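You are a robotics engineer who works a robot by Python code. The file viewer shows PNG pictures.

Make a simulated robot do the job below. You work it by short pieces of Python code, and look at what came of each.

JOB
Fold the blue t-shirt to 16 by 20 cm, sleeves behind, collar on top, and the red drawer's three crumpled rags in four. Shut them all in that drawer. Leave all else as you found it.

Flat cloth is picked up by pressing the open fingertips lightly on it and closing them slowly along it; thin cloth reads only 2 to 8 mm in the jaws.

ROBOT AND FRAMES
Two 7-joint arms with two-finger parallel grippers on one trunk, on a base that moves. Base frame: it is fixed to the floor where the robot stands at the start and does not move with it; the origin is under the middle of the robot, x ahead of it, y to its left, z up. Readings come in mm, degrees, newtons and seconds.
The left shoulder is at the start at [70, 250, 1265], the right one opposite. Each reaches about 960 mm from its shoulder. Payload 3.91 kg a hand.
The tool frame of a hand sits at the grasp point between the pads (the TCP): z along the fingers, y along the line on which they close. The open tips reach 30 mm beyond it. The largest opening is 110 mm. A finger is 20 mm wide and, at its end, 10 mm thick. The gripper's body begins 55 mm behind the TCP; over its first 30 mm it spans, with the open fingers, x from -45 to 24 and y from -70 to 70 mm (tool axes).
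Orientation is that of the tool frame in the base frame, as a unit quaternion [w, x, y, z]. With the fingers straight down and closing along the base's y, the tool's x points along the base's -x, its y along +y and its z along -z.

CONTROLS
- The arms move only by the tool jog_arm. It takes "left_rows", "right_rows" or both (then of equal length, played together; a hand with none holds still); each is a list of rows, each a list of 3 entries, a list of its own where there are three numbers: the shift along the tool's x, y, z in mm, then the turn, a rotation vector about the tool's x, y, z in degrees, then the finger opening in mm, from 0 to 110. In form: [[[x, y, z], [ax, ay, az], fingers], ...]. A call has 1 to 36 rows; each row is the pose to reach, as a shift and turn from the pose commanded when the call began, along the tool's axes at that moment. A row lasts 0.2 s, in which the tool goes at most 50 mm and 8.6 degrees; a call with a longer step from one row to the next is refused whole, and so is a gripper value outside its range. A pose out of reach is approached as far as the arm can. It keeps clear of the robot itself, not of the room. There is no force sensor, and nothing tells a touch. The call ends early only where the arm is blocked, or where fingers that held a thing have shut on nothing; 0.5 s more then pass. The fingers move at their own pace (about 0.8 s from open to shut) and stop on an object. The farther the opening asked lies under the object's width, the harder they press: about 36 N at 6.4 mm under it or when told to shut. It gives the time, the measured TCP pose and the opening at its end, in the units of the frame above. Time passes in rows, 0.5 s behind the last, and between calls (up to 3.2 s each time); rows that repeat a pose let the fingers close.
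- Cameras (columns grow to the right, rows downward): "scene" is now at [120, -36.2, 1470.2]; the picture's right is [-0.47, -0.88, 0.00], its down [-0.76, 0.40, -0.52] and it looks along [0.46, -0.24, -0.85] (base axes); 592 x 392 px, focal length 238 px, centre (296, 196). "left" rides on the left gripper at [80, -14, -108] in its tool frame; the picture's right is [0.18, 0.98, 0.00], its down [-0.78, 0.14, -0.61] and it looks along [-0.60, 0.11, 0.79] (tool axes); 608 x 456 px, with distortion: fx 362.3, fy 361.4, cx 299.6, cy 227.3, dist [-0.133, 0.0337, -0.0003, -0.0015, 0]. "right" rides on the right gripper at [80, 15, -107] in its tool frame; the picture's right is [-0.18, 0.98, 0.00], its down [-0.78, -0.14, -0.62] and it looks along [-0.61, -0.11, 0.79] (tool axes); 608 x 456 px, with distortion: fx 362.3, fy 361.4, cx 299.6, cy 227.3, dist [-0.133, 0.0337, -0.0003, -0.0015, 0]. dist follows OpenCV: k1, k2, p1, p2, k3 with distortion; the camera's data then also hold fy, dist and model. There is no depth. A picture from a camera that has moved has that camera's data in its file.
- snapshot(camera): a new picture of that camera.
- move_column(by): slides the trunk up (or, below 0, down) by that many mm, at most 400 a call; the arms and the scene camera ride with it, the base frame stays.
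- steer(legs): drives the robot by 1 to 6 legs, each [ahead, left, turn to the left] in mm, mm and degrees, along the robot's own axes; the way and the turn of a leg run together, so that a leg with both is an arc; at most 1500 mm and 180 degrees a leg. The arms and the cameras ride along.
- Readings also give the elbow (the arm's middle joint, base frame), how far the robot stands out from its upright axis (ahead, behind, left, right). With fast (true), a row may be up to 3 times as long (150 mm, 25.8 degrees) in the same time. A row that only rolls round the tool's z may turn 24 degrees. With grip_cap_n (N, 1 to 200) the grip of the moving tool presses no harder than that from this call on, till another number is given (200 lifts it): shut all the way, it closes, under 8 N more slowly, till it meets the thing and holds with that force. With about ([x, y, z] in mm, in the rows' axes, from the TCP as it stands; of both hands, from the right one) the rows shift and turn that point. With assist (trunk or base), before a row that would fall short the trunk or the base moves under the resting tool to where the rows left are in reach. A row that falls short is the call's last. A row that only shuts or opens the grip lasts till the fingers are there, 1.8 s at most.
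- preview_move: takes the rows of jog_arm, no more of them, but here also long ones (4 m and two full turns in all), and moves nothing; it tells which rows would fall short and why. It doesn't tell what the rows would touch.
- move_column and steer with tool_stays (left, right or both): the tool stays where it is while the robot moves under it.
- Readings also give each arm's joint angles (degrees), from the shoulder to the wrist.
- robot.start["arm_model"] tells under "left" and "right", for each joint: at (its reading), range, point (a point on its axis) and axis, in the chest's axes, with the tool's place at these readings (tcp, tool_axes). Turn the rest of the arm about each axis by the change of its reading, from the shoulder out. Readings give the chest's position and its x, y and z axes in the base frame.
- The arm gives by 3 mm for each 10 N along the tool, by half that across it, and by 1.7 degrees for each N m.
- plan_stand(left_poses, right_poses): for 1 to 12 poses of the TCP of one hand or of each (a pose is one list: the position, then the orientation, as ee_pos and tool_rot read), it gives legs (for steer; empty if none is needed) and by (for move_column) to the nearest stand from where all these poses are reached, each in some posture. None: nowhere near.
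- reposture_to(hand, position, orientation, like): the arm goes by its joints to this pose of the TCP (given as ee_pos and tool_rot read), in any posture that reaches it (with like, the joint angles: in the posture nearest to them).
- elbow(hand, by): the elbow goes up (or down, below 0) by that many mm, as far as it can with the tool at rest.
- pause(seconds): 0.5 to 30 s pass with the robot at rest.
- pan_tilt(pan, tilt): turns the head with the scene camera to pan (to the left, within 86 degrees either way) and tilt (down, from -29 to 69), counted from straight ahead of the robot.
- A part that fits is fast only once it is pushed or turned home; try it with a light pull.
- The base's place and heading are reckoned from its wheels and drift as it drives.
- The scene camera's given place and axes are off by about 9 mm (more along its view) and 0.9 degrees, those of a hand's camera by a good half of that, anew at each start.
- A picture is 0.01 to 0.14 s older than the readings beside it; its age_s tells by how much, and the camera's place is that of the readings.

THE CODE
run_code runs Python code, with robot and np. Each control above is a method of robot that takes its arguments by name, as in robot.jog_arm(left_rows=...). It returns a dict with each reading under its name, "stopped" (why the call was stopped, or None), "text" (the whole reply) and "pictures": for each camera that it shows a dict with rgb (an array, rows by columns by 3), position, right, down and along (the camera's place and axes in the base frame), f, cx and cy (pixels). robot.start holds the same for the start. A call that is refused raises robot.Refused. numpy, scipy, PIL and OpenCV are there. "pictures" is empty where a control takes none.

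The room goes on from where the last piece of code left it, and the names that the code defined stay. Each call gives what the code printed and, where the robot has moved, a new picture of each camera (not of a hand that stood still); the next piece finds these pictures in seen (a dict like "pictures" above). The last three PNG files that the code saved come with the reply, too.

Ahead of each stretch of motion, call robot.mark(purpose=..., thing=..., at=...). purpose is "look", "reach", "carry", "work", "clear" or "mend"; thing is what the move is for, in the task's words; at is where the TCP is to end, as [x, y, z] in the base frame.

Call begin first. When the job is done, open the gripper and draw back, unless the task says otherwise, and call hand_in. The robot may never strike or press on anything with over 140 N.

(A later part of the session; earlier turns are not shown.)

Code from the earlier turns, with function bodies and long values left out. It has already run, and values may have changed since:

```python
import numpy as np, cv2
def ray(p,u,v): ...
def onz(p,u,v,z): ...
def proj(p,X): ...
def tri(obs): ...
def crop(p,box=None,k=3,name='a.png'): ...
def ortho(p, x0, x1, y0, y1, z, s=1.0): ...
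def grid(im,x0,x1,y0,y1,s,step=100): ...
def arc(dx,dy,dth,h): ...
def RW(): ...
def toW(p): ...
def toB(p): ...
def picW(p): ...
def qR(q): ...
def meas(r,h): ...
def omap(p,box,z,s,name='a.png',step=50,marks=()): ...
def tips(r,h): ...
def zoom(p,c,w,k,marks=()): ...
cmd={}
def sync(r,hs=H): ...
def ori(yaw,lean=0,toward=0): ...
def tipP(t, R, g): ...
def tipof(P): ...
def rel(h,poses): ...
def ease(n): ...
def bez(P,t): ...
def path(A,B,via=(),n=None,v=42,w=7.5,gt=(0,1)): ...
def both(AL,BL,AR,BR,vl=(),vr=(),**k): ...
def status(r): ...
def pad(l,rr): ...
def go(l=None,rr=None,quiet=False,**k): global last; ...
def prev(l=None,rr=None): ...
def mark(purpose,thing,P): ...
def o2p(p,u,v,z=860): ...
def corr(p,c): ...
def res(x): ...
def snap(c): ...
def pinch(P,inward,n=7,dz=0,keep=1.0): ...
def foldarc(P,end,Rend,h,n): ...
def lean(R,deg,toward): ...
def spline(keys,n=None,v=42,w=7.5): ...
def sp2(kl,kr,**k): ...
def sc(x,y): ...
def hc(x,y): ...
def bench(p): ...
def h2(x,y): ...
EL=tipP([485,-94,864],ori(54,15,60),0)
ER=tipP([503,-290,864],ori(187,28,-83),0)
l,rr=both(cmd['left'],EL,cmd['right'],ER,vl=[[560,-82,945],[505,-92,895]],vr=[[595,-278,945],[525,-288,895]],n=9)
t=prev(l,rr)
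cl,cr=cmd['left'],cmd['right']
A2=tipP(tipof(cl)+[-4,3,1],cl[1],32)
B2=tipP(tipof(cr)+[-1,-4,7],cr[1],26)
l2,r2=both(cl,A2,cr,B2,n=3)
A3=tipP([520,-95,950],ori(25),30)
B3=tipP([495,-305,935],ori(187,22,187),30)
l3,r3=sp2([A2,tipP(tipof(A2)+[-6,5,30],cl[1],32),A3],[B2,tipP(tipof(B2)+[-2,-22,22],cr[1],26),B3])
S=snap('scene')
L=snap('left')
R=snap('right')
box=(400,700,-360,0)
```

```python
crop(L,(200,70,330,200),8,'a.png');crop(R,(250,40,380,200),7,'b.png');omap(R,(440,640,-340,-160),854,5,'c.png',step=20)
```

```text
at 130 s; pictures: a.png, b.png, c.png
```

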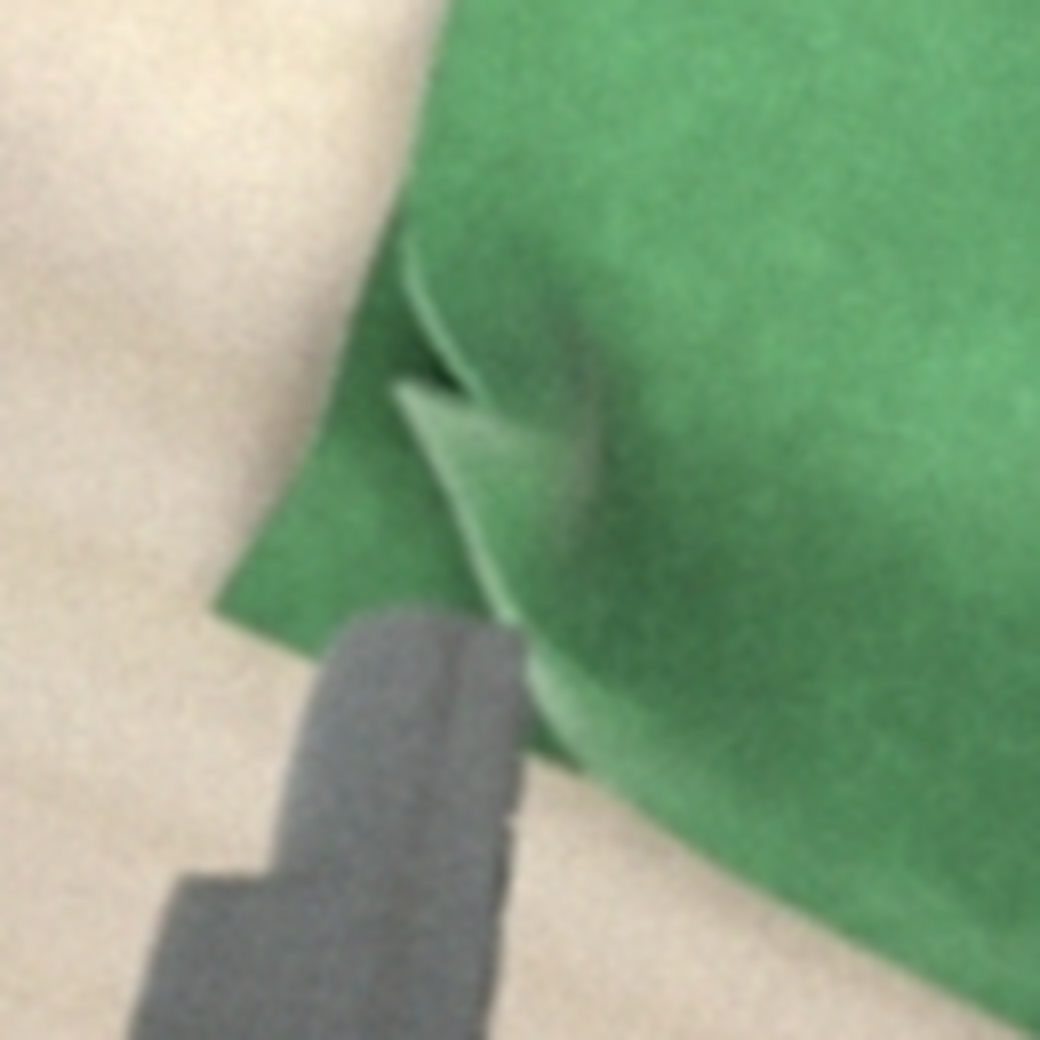

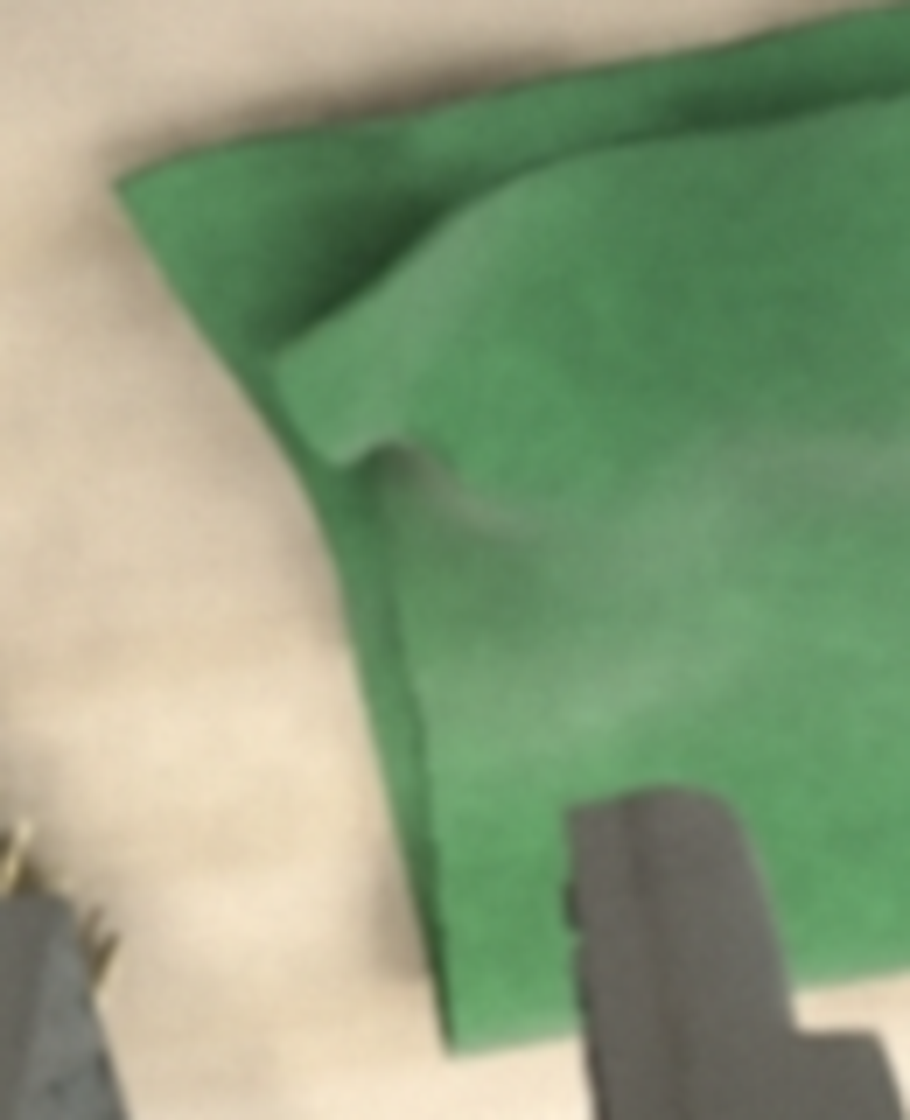

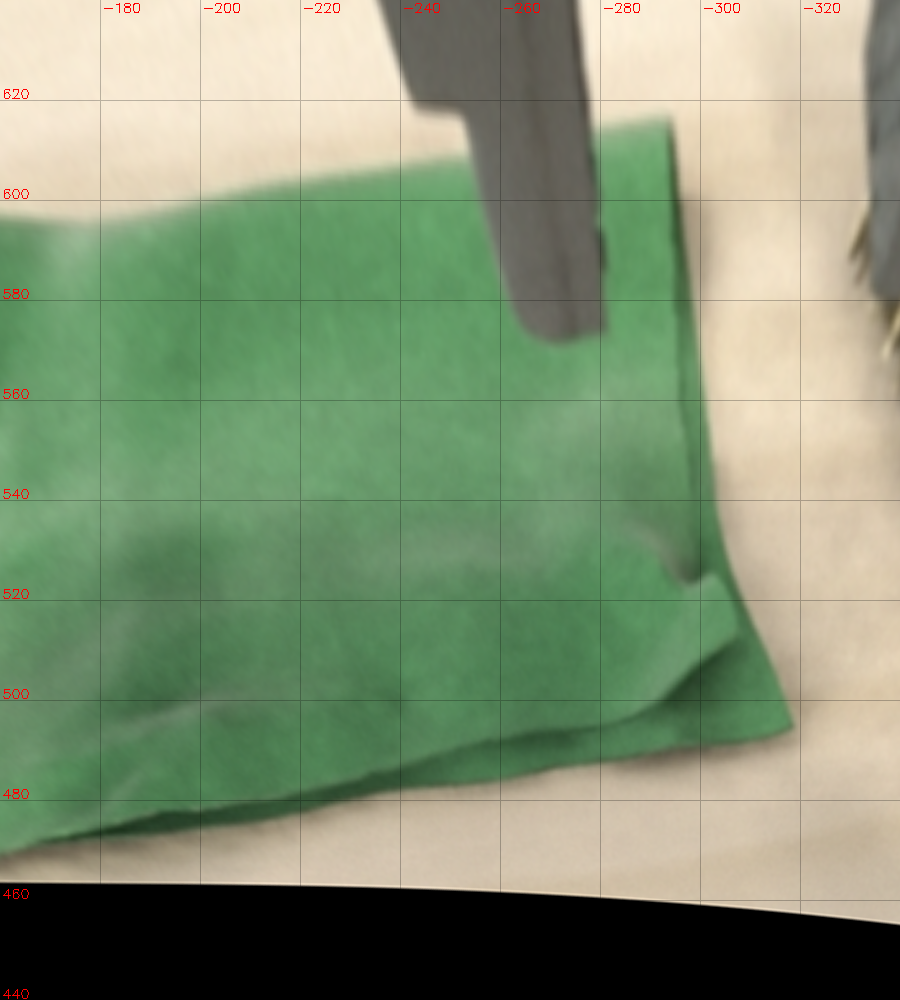

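```python
S_before=S
mark('reach','green rag, right end',tipP([595,-280,900],ori(7),26))
r=robot.steer(legs=[[30,-167,0]],tool_stays='right');last=r;sync(r);status(r);print(r['robot x, y, heading'],toW([*r['robot x, y, heading'][:2],0]))
S=snap('scene');L=snap('left');R=snap('right');box=(400,700,-360,0)
omap(S,box,854,3.5,'a.png',step=20);omap(R,(440,640,-340,-160),854,5,'b.png',step=20);omap(L,(440,640,-340,-160),854,5,'c.png',step=20)
```

```text
left tip [ 549.1 -258.7  950.1] meas-cmd [0. 0. 0.] rot err 0.0 gap 31.6 J [75.8, 5.2, -97.0, 86.2, 76.5, -81.0, -71.9]
right tip [ 493.6 -301.5  934.7] meas-cmd [0. 0. 0.] rot err 0.0 gap 28.6 J [26.4, 35.5, -54.2, 126.7, 25.1, -95.8, 56.3]
t 134.6 stopped None chest z 1335.0
[407.1, 371.5, -28.0] [  24.3 -163.9    0. ]
at 135 s; pictures: scene, right, left, a.png, b.png, c.png
```

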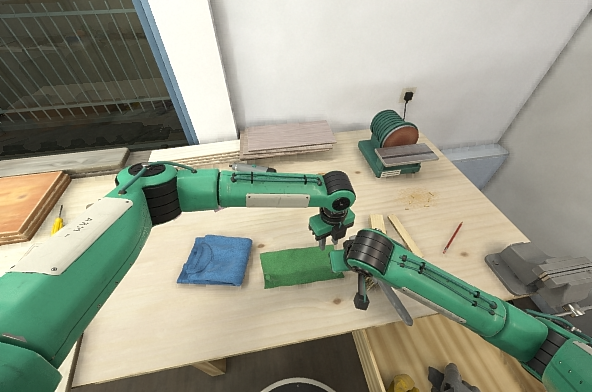

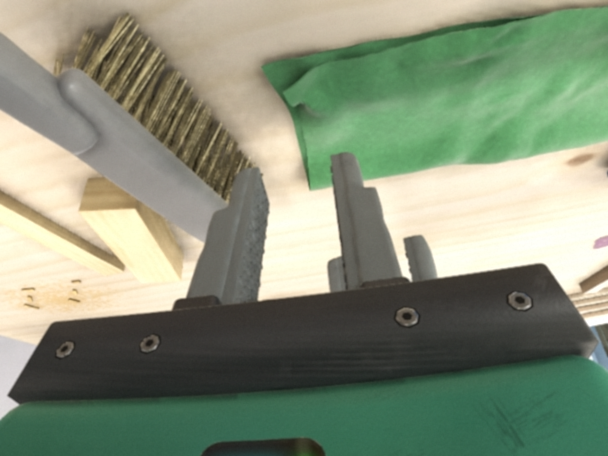

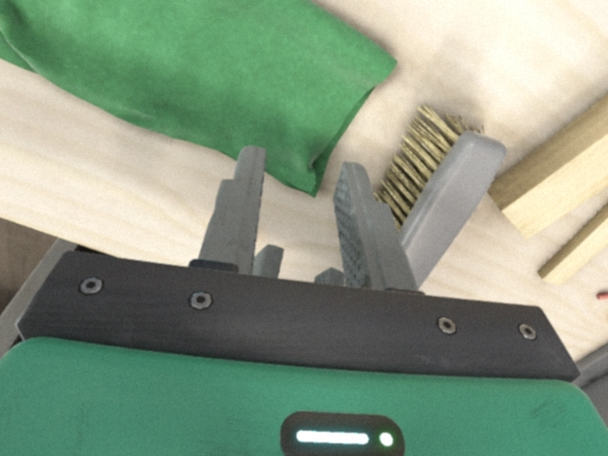

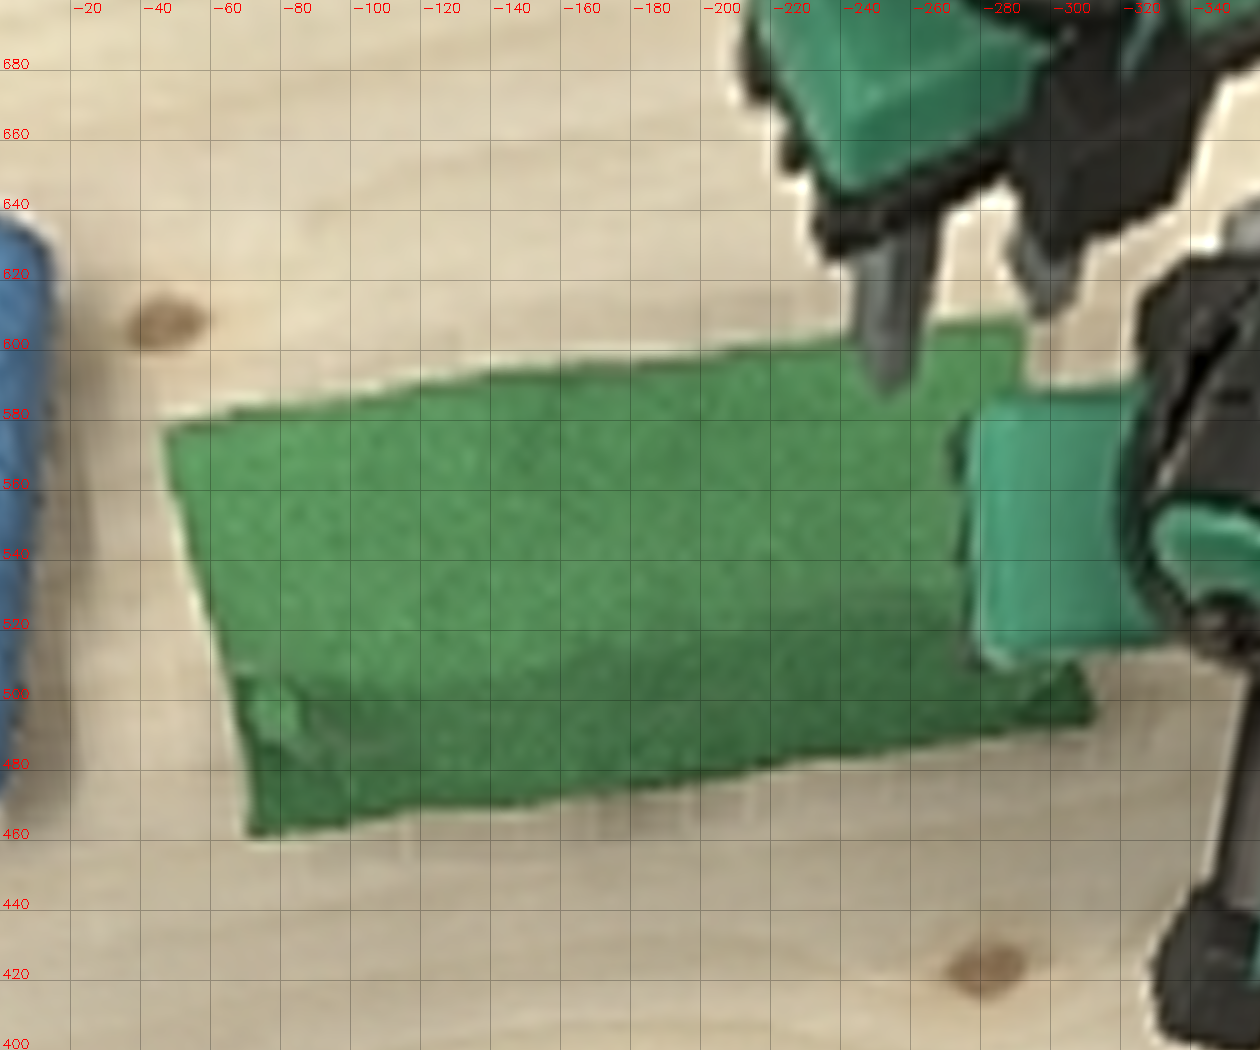

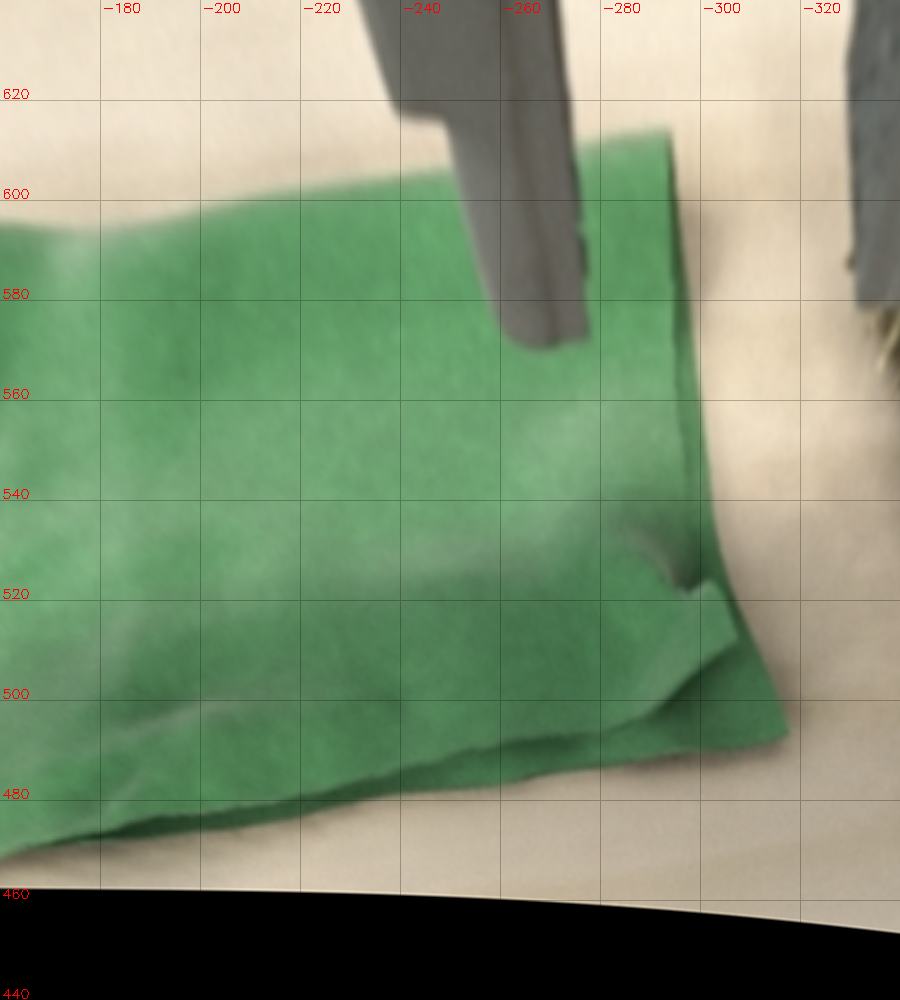

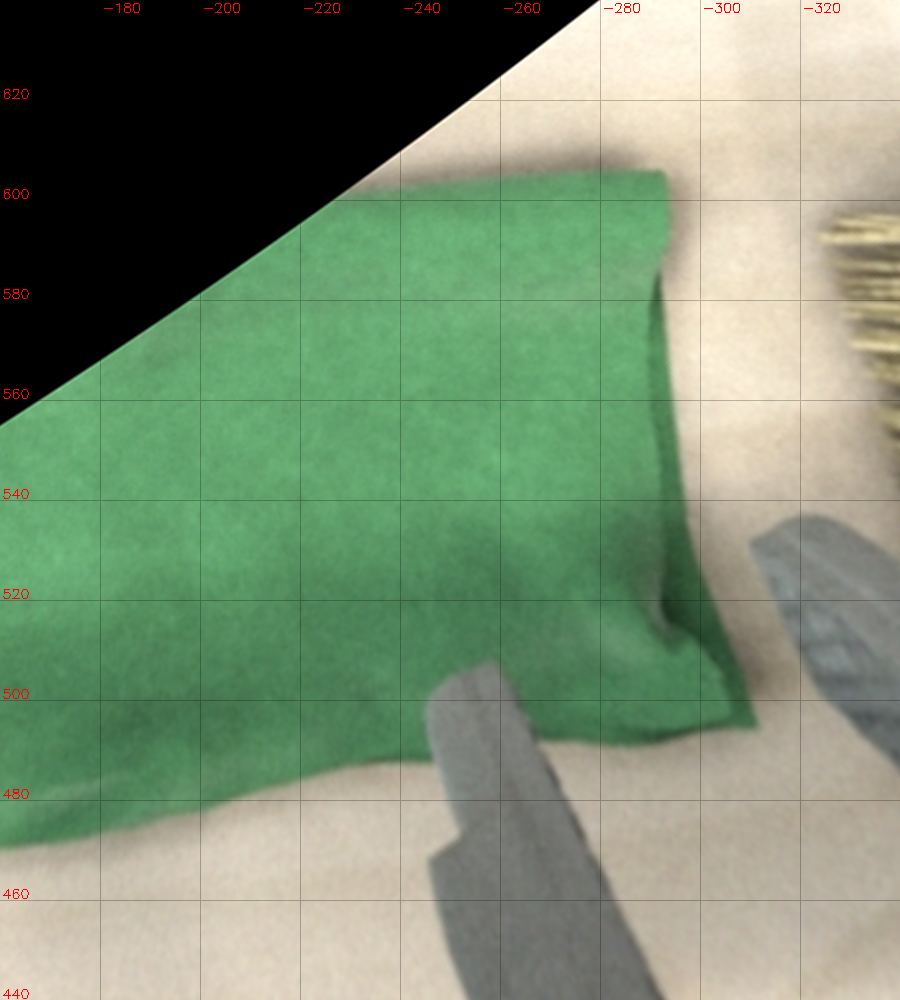

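```python
def press(GL,GR,thing,hl=12,hr=12,n=None,vl=None,vr=None):
    l=rr=None
    if GL: AL=tipP(tipof(GL)+[0,0,hl],GL[1],GL[2]); l=lambda n:path(cmd['left'],AL,via=[tipof(AL)+[0,0,30]] if vl is None else vl,n=n)
    if GR: AR=tipP(tipof(GR)+[0,0,hr],GR[1],GR[2]); rr=lambda n:path(cmd['right'],AR,via=[tipof(AR)+[0,0,30]] if vr is None else vr,n=n)
    n=n or max(4,len(l(None)) if l else 0,len(rr(None)) if rr else 0)
    l=l(n)+path(AL,GL,n=2) if l else None; rr=rr(n)+path(AR,GR,n=2) if rr else None
    t=prev(l,rr)
    if 'every row' not in t: print(t); return None
    mark('reach',thing,GR or GL)
    return go(l,rr)
OLF=ori(8);ORN=ori(188,28,188)
GL=tipP([591,-276,851],OLF,26);GR=tipP([516,-290,853],ORN,26)
r=press(GL,GR,'green rag, right end',vl=[[591,-272,925]])
```

```text
left tip [ 591.4 -276.4  854.3] meas-cmd [ 0.3 -0.4  3.3] rot err 0.4 gap 25.7 J [68.9, -1.3, -100.6, 67.4, 73.2, -73.0, -98.6]
right tip [ 516.  -289.8  855.9] meas-cmd [-0.   0.3  2.9] rot err 0.3 gap 25.7 J [21.5, 34.1, -58.3, 116.7, 13.0, -80.7, 55.3]
t 136.0 stopped None chest z 1335.5
at 136 s; pictures: scene, right, left
```

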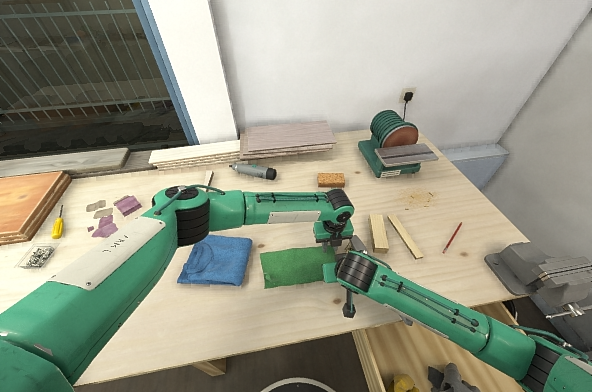

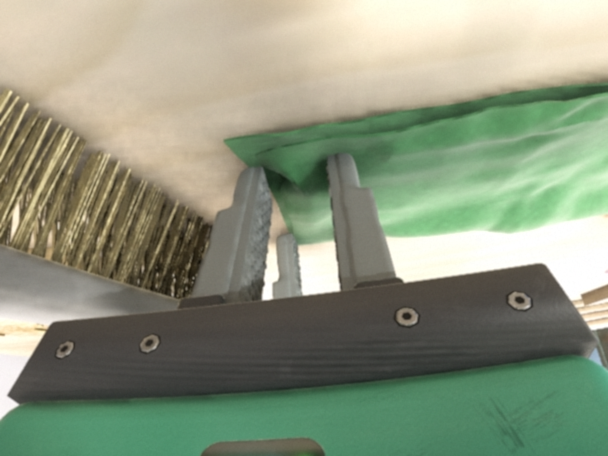

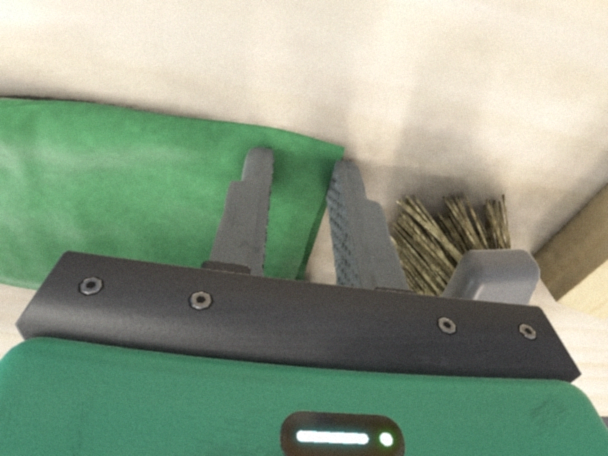

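```python
ain=np.array([-0.14,0.99])
mark('work','green rag, pinch the right end',GR)
r=go(pinch(GL,ain,n=6),pinch(GR,ain,n=6))
crop(snap('left'),(160,60,460,300),3,'a.png');crop(snap('right'),(140,60,440,300),3,'b.png')
fl=foldarc(cmd['left'],[572,-82,868],lean(ori(10),35,100),52,13);fr=foldarc(cmd['right'],[493,-107,872],lean(ori(190,28,190),35,100),48,13)
t=prev(fl,fr);print(t)
if 'every row' in t and r['left_finger_gap']>2.2 and r['right_finger_gap']>2.2:
    mark('work','green rag, fold in four',fr[-1])
    r=go(fl,fr)
    S=snap('scene');L=snap('left');R=snap('right');omap(L,(420,640,-240,0),856,4,'c.png',step=20)
```

```text
left tip [ 590.2 -266.9  854.6] meas-cmd [ 0.9 -2.1  3.6] rot err 0.4 gap 0.0 J [69.6, 0.2, -101.3, 69.2, 74.3, -72.3, -98.5]
right tip [ 514.5 -279.2  855.6] meas-cmd [-0.1 -0.6  2.5] rot err 0.5 gap 2.2 J [21.5, 32.8, -58.8, 116.5, 12.1, -81.3, 55.7]
t 138.0 stopped None chest z 1334.4
every row is in reach
at 138 s; pictures: scene, right, left, a.png, b.png
```

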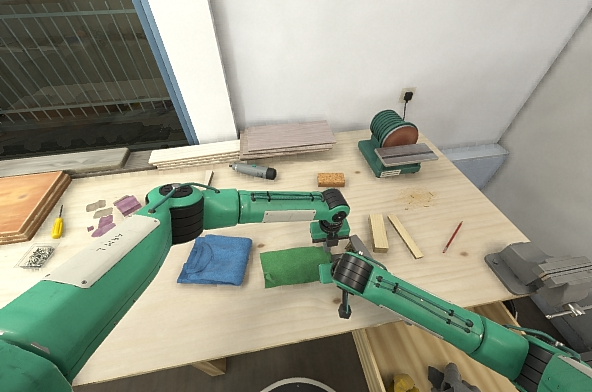

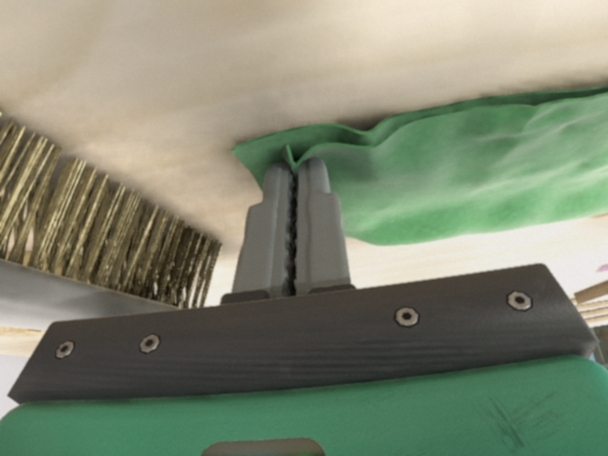

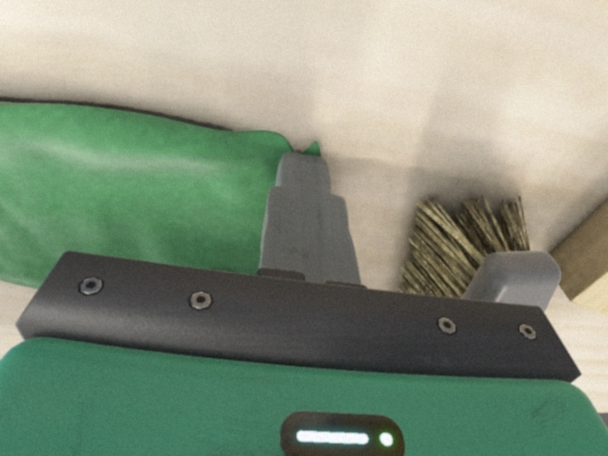

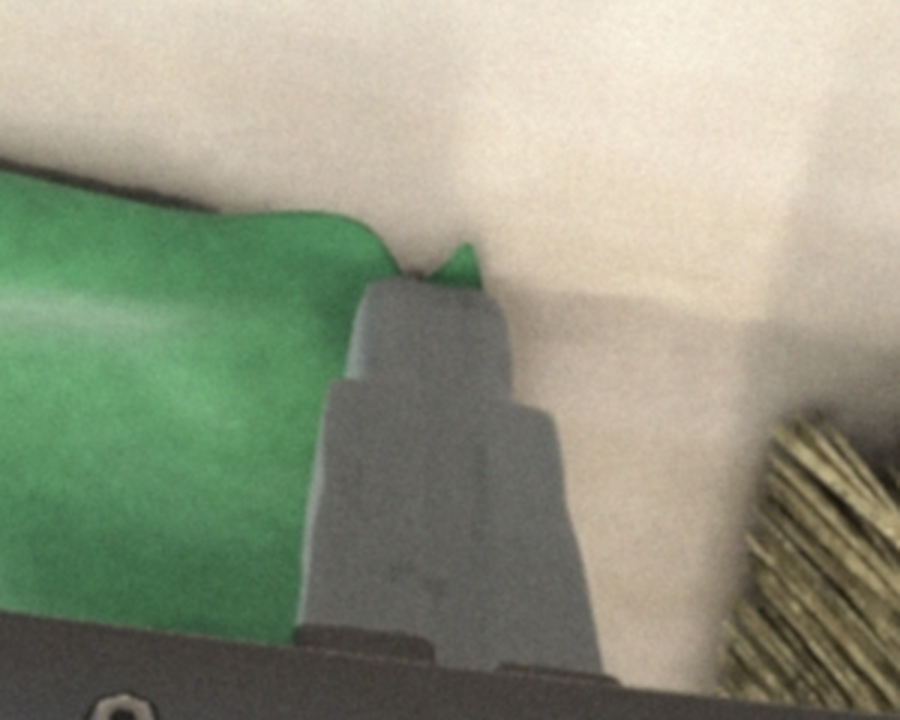

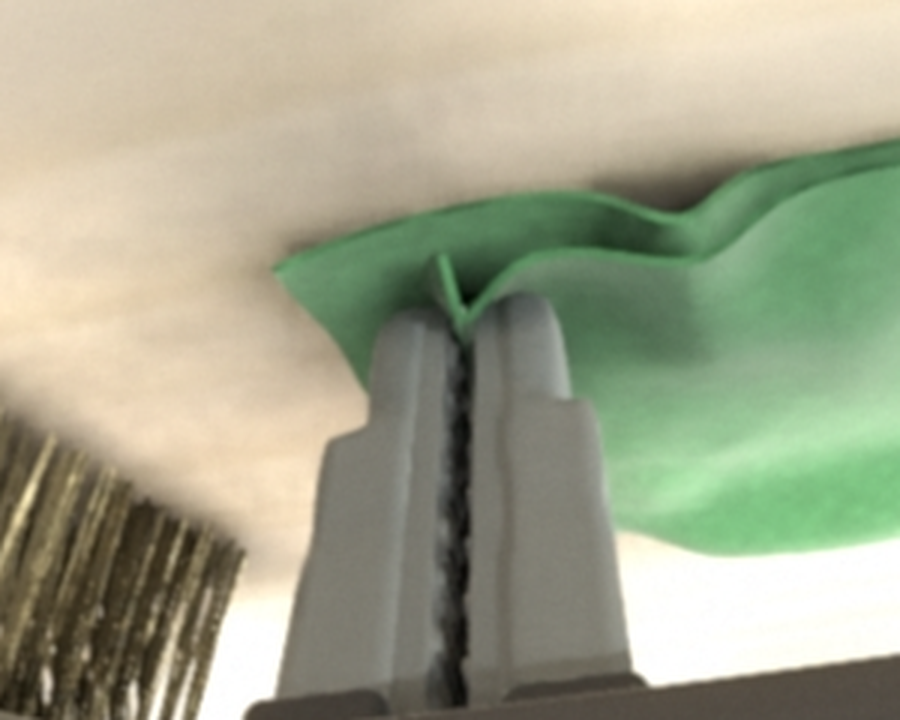

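```python
cl,cr=cmd['left'],cmd['right']
OLF=ori(8,8,8);ORN=ori(188,17,188)
A=tipP([592,-272,880],OLF,42);B=tipP([513,-283,880],ORN,42)
l,rr=sp2([cl,tipP(tipof(cl)+[1,-8,5],cl[1],22),A],[cr,tipP(tipof(cr)+[1,-8,5],cr[1],22),B])
t=prev(l,rr);print(len(l),t)
mark('mend','green rag, grip the right end anew',B)
r=go(l,rr)
L=snap('left');R=snap('right');omap(R,(460,640,-340,-200),854,5,'b.png',step=20);omap(L,(500,640,-340,-200),854,5,'c.png',step=20)
```

```text
3 every row is in reach
left tip [ 592.5 -272.5  878.7] meas-cmd [ 0.6 -0.5 -1.3] rot err 0.3 gap 42.3 J [69.9, -1.0, -97.1, 64.2, 82.4, -77.5, -105.6]
right tip [ 513.4 -283.1  879.2] meas-cmd [ 0.5 -0.1 -0.8] rot err 0.2 gap 42.5 J [27.0, 31.2, -56.3, 115.7, 26.5, -92.0, 52.5]
t 139.8 stopped None chest z 1335.5
at 140 s; pictures: scene, right, left, b.png, c.png
```

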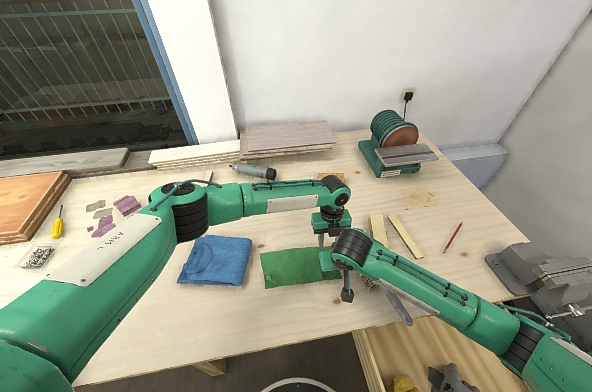

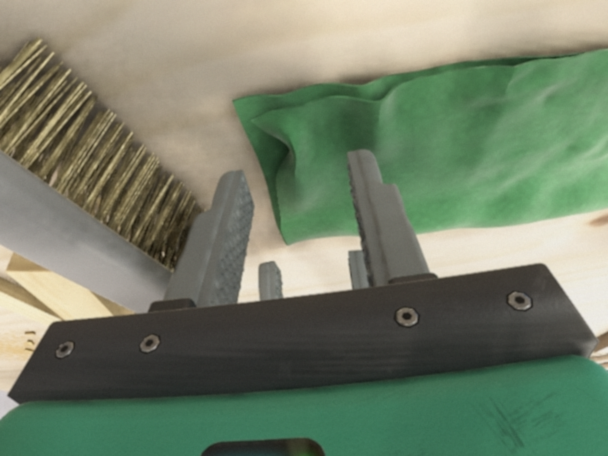

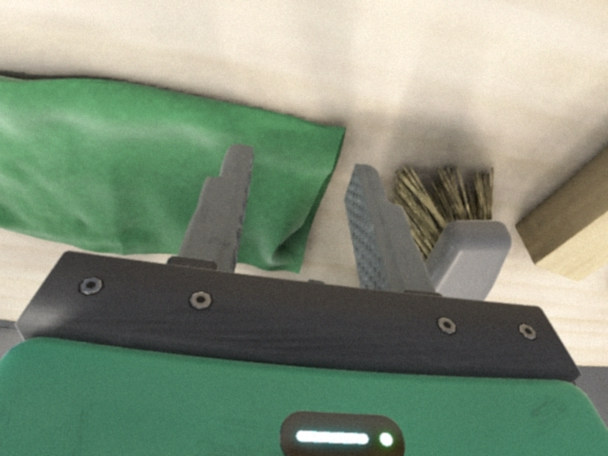

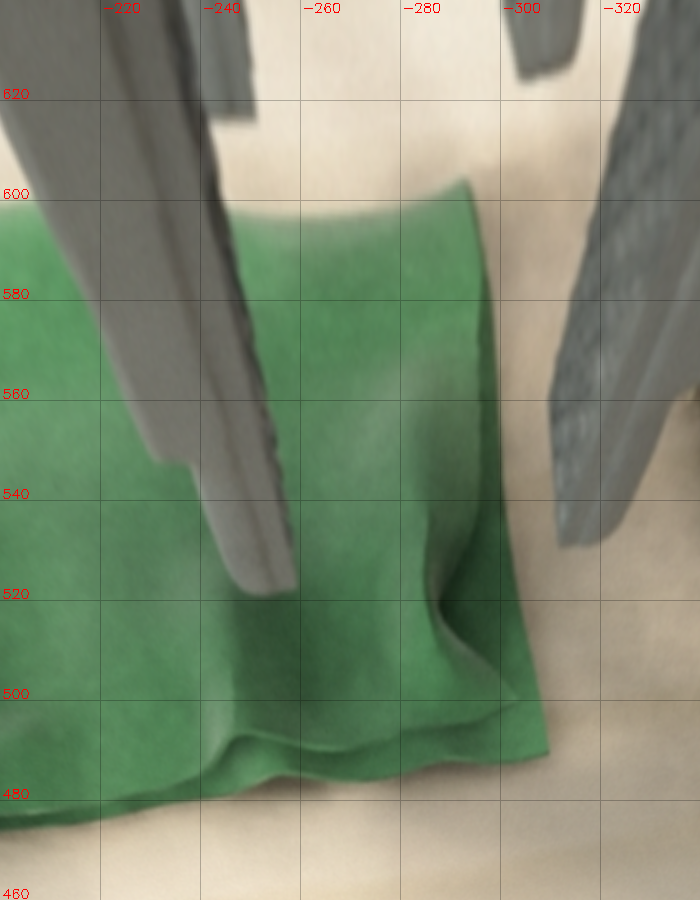

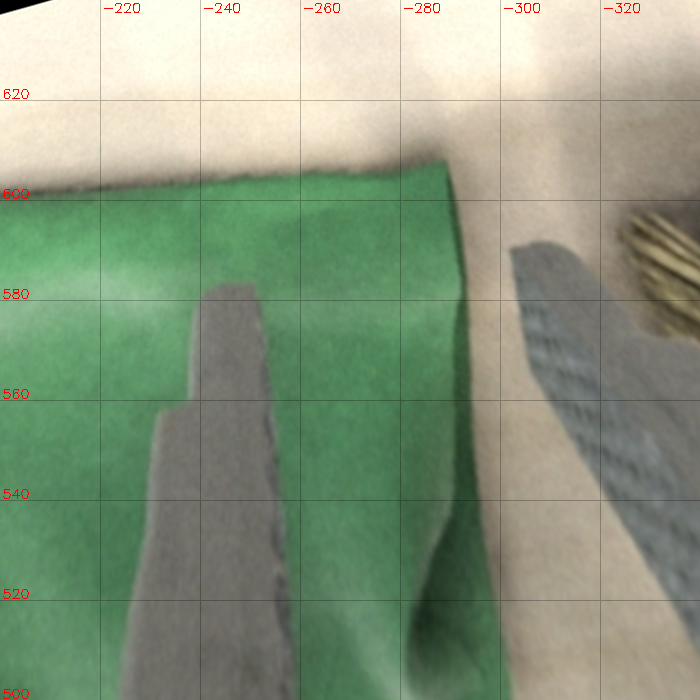

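```python
GL=tipP([588,-264,851],OLF,40);GR=tipP([513,-277,849.5],ORN,40)
mark('mend','green rag, grip the right end anew',GR)
l,rr=both(cmd['left'],GL,cmd['right'],GR,vl=[tipof(GL)+[0,0,12]],vr=[tipof(GR)+[0,0,12]],n=4)
r=go(l,rr)
r=go(pinch(GL,ain,n=9),pinch(GR,ain,n=9))
crop(snap('left'),(160,60,460,300),3,'a.png');crop(snap('right'),(140,60,440,300),3,'b.png')
```

```text
left tip [ 588.7 -264.5  855.4] meas-cmd [ 0.6 -0.4  4.4] rot err 0.3 gap 39.4 J [67.8, -0.6, -97.7, 63.3, 80.8, -75.7, -106.4]
right tip [ 514.  -276.4  853.8] meas-cmd [0.8 0.4 4.2] rot err 0.5 gap 39.3 J [25.6, 30.2, -57.4, 112.3, 24.4, -88.4, 52.0]
t 141.0 stopped None chest z 1335.9
left tip [ 585.8 -248.4  855.5] meas-cmd [ 0.2 -2.6  4.5] rot err 0.5 gap 2.7 J [67.9, 2.2, -97.7, 66.7, 80.2, -75.5, -105.9]
right tip [ 511.6 -259.5  853.6] meas-cmd [ 1.1 -0.6  4.1] rot err 0.4 gap 7.1 J [26.1, 27.7, -58.3, 111.6, 23.0, -90.3, 53.0]
t 147.9 stopped None chest z 1335.6
at 148 s; pictures: scene, right, left, a.png, b.png
```

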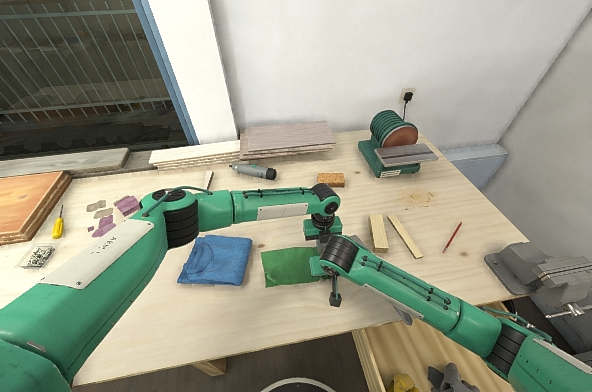

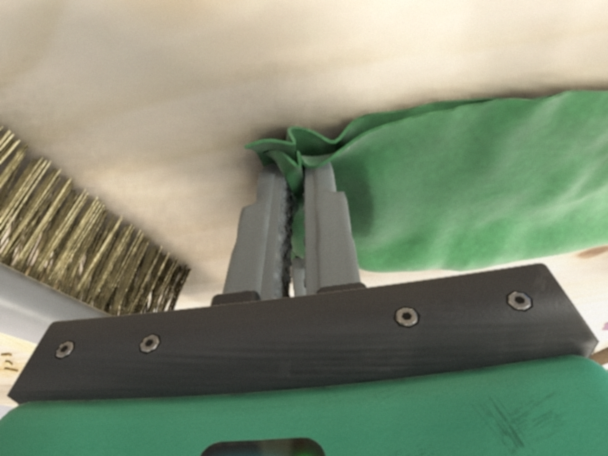

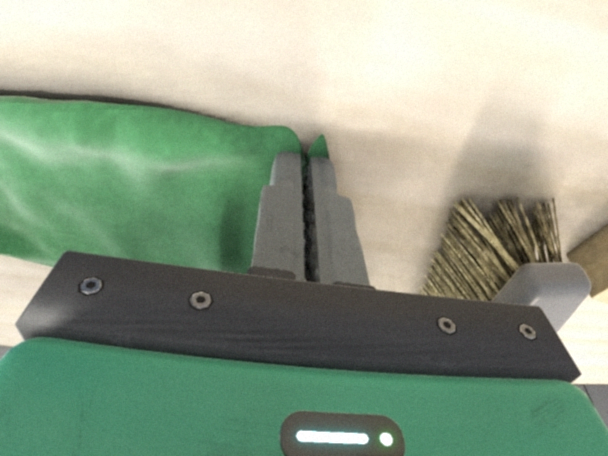

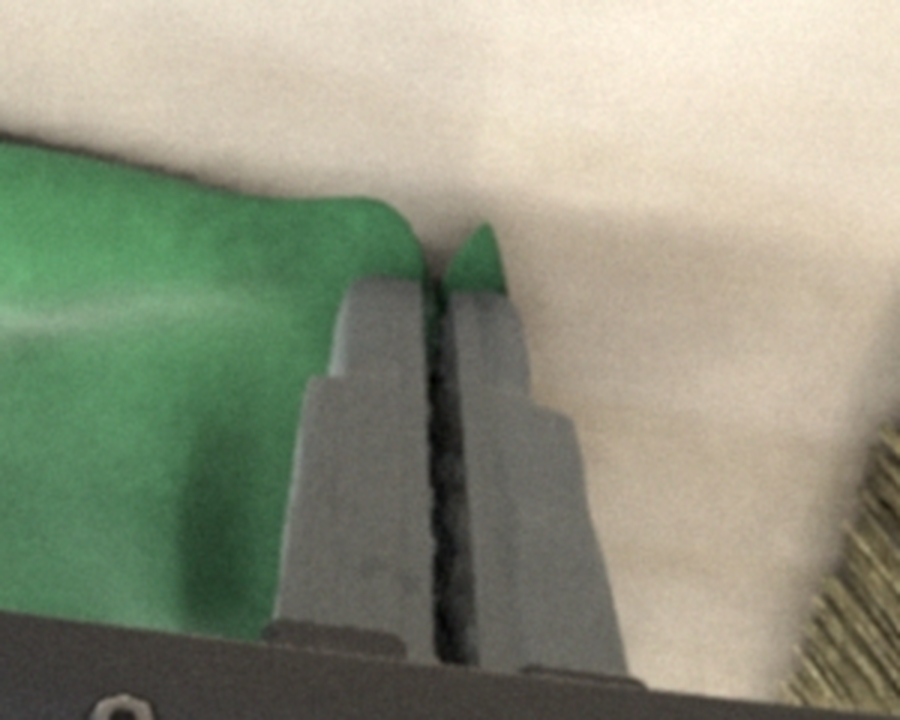

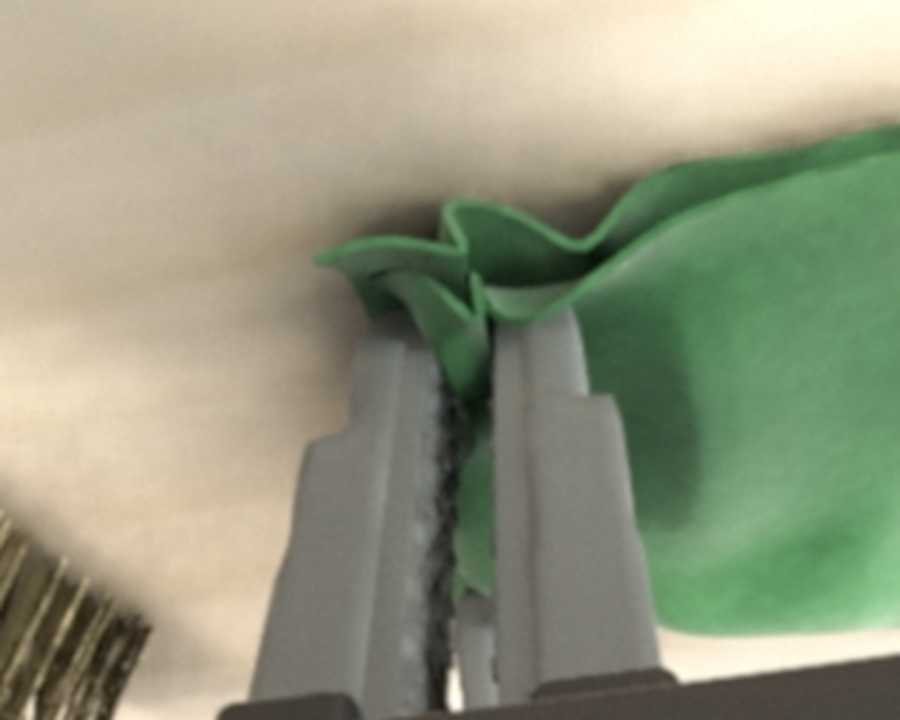

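```python
fl=foldarc(cmd['left'],[570,-98,868],lean(ori(10,8,10),35,100),44,12);fr=foldarc(cmd['right'],[493,-121,870],lean(ori(190,17,190),35,100),42,12)
t=prev(fl,fr);print(t)
if 'every row' in t:
    mark('work','green rag, fold in four',fr[-1])
    r=go(fl[:6],fr[:6])
    S=snap('scene');L=snap('left');R=snap('right');omap(S,(420,640,-300,0),854,4,'c.png',step=20)
```

```text
every row is in reach
left tip [ 577.9 -171.7  903.1] meas-cmd [ 0.2  0.2 -0.4] rot err 0.2 gap 2.6 J [67.3, 23.5, -91.9, 89.2, 81.7, -64.3, -108.1]
right tip [ 502.3 -189.1  901.3] meas-cmd [ 0.6  0.8 -0.5] rot err 0.0 gap 3.6 J [35.1, 12.7, -69.1, 107.4, 13.9, -113.3, 56.5]
t 150.3 stopped None chest z 1335.0
at 150 s; pictures: scene, right, left, c.png
```

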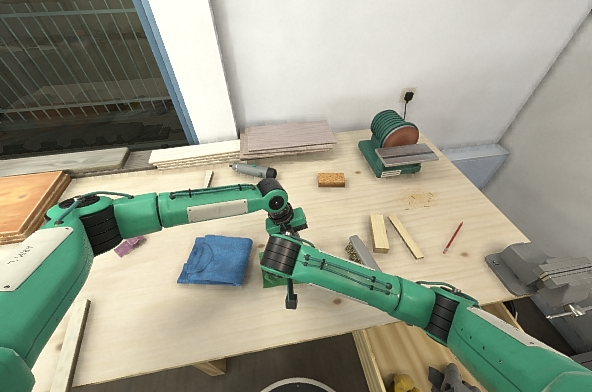

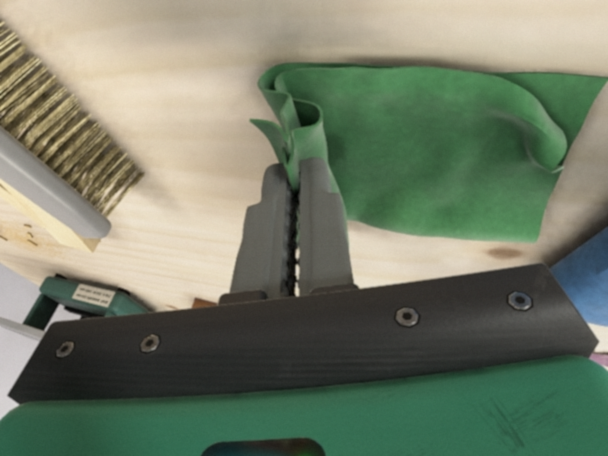

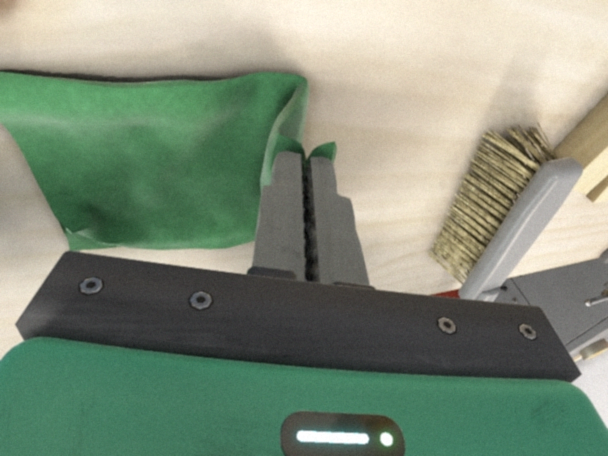

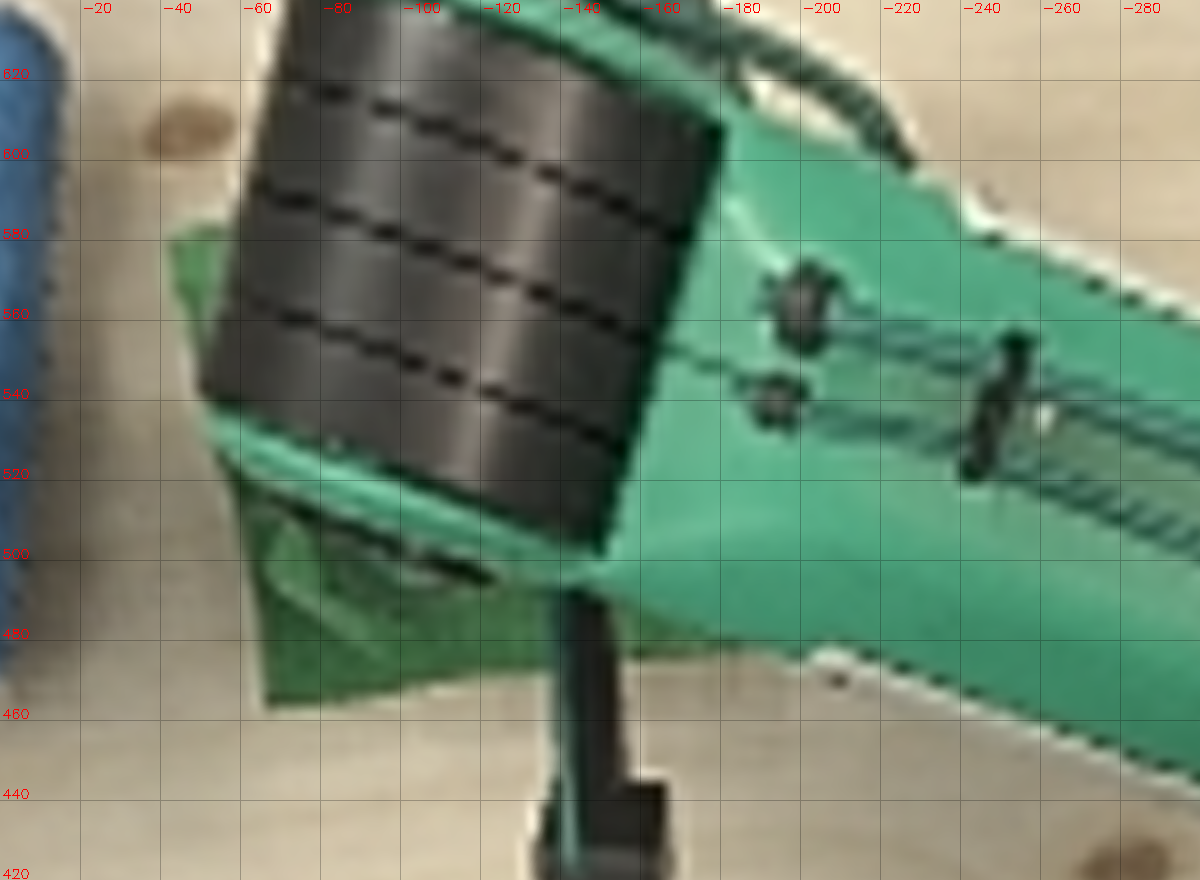

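```python
EL=tipP([571,-92,868],fl[-1][1],0);ER=tipP([495,-114,870],fr[-1][1],0)
l,rr=both(cmd['left'],EL,cmd['right'],ER,vl=[[573,-120,905]],vr=[[498,-140,903]],n=6)
mark('work','green rag, fold in four',ER)
r=go(l,rr)
L=snap('left');R=snap('right');omap(L,(420,640,-240,0),858,4,'a.png',step=20);omap(R,(420,640,-240,0),858,4,'b.png',step=20)
```

```text
left tip [571.1 -93.5 867.1] meas-cmd [ 0.  -1.4 -0.9] rot err 0.2 gap 2.6 J [56.1, 38.7, -85.7, 92.6, 90.5, -48.2, -130.0]
right tip [ 494.5 -114.2  869.9] meas-cmd [-0.5 -0.1 -0.1] rot err 0.2 gap 3.4 J [52.6, -2.9, -96.2, 86.3, 29.5, -115.7, 73.7]
t 152.5 stopped None chest z 1334.6
at 153 s; pictures: scene, right, left, a.png, b.png
```

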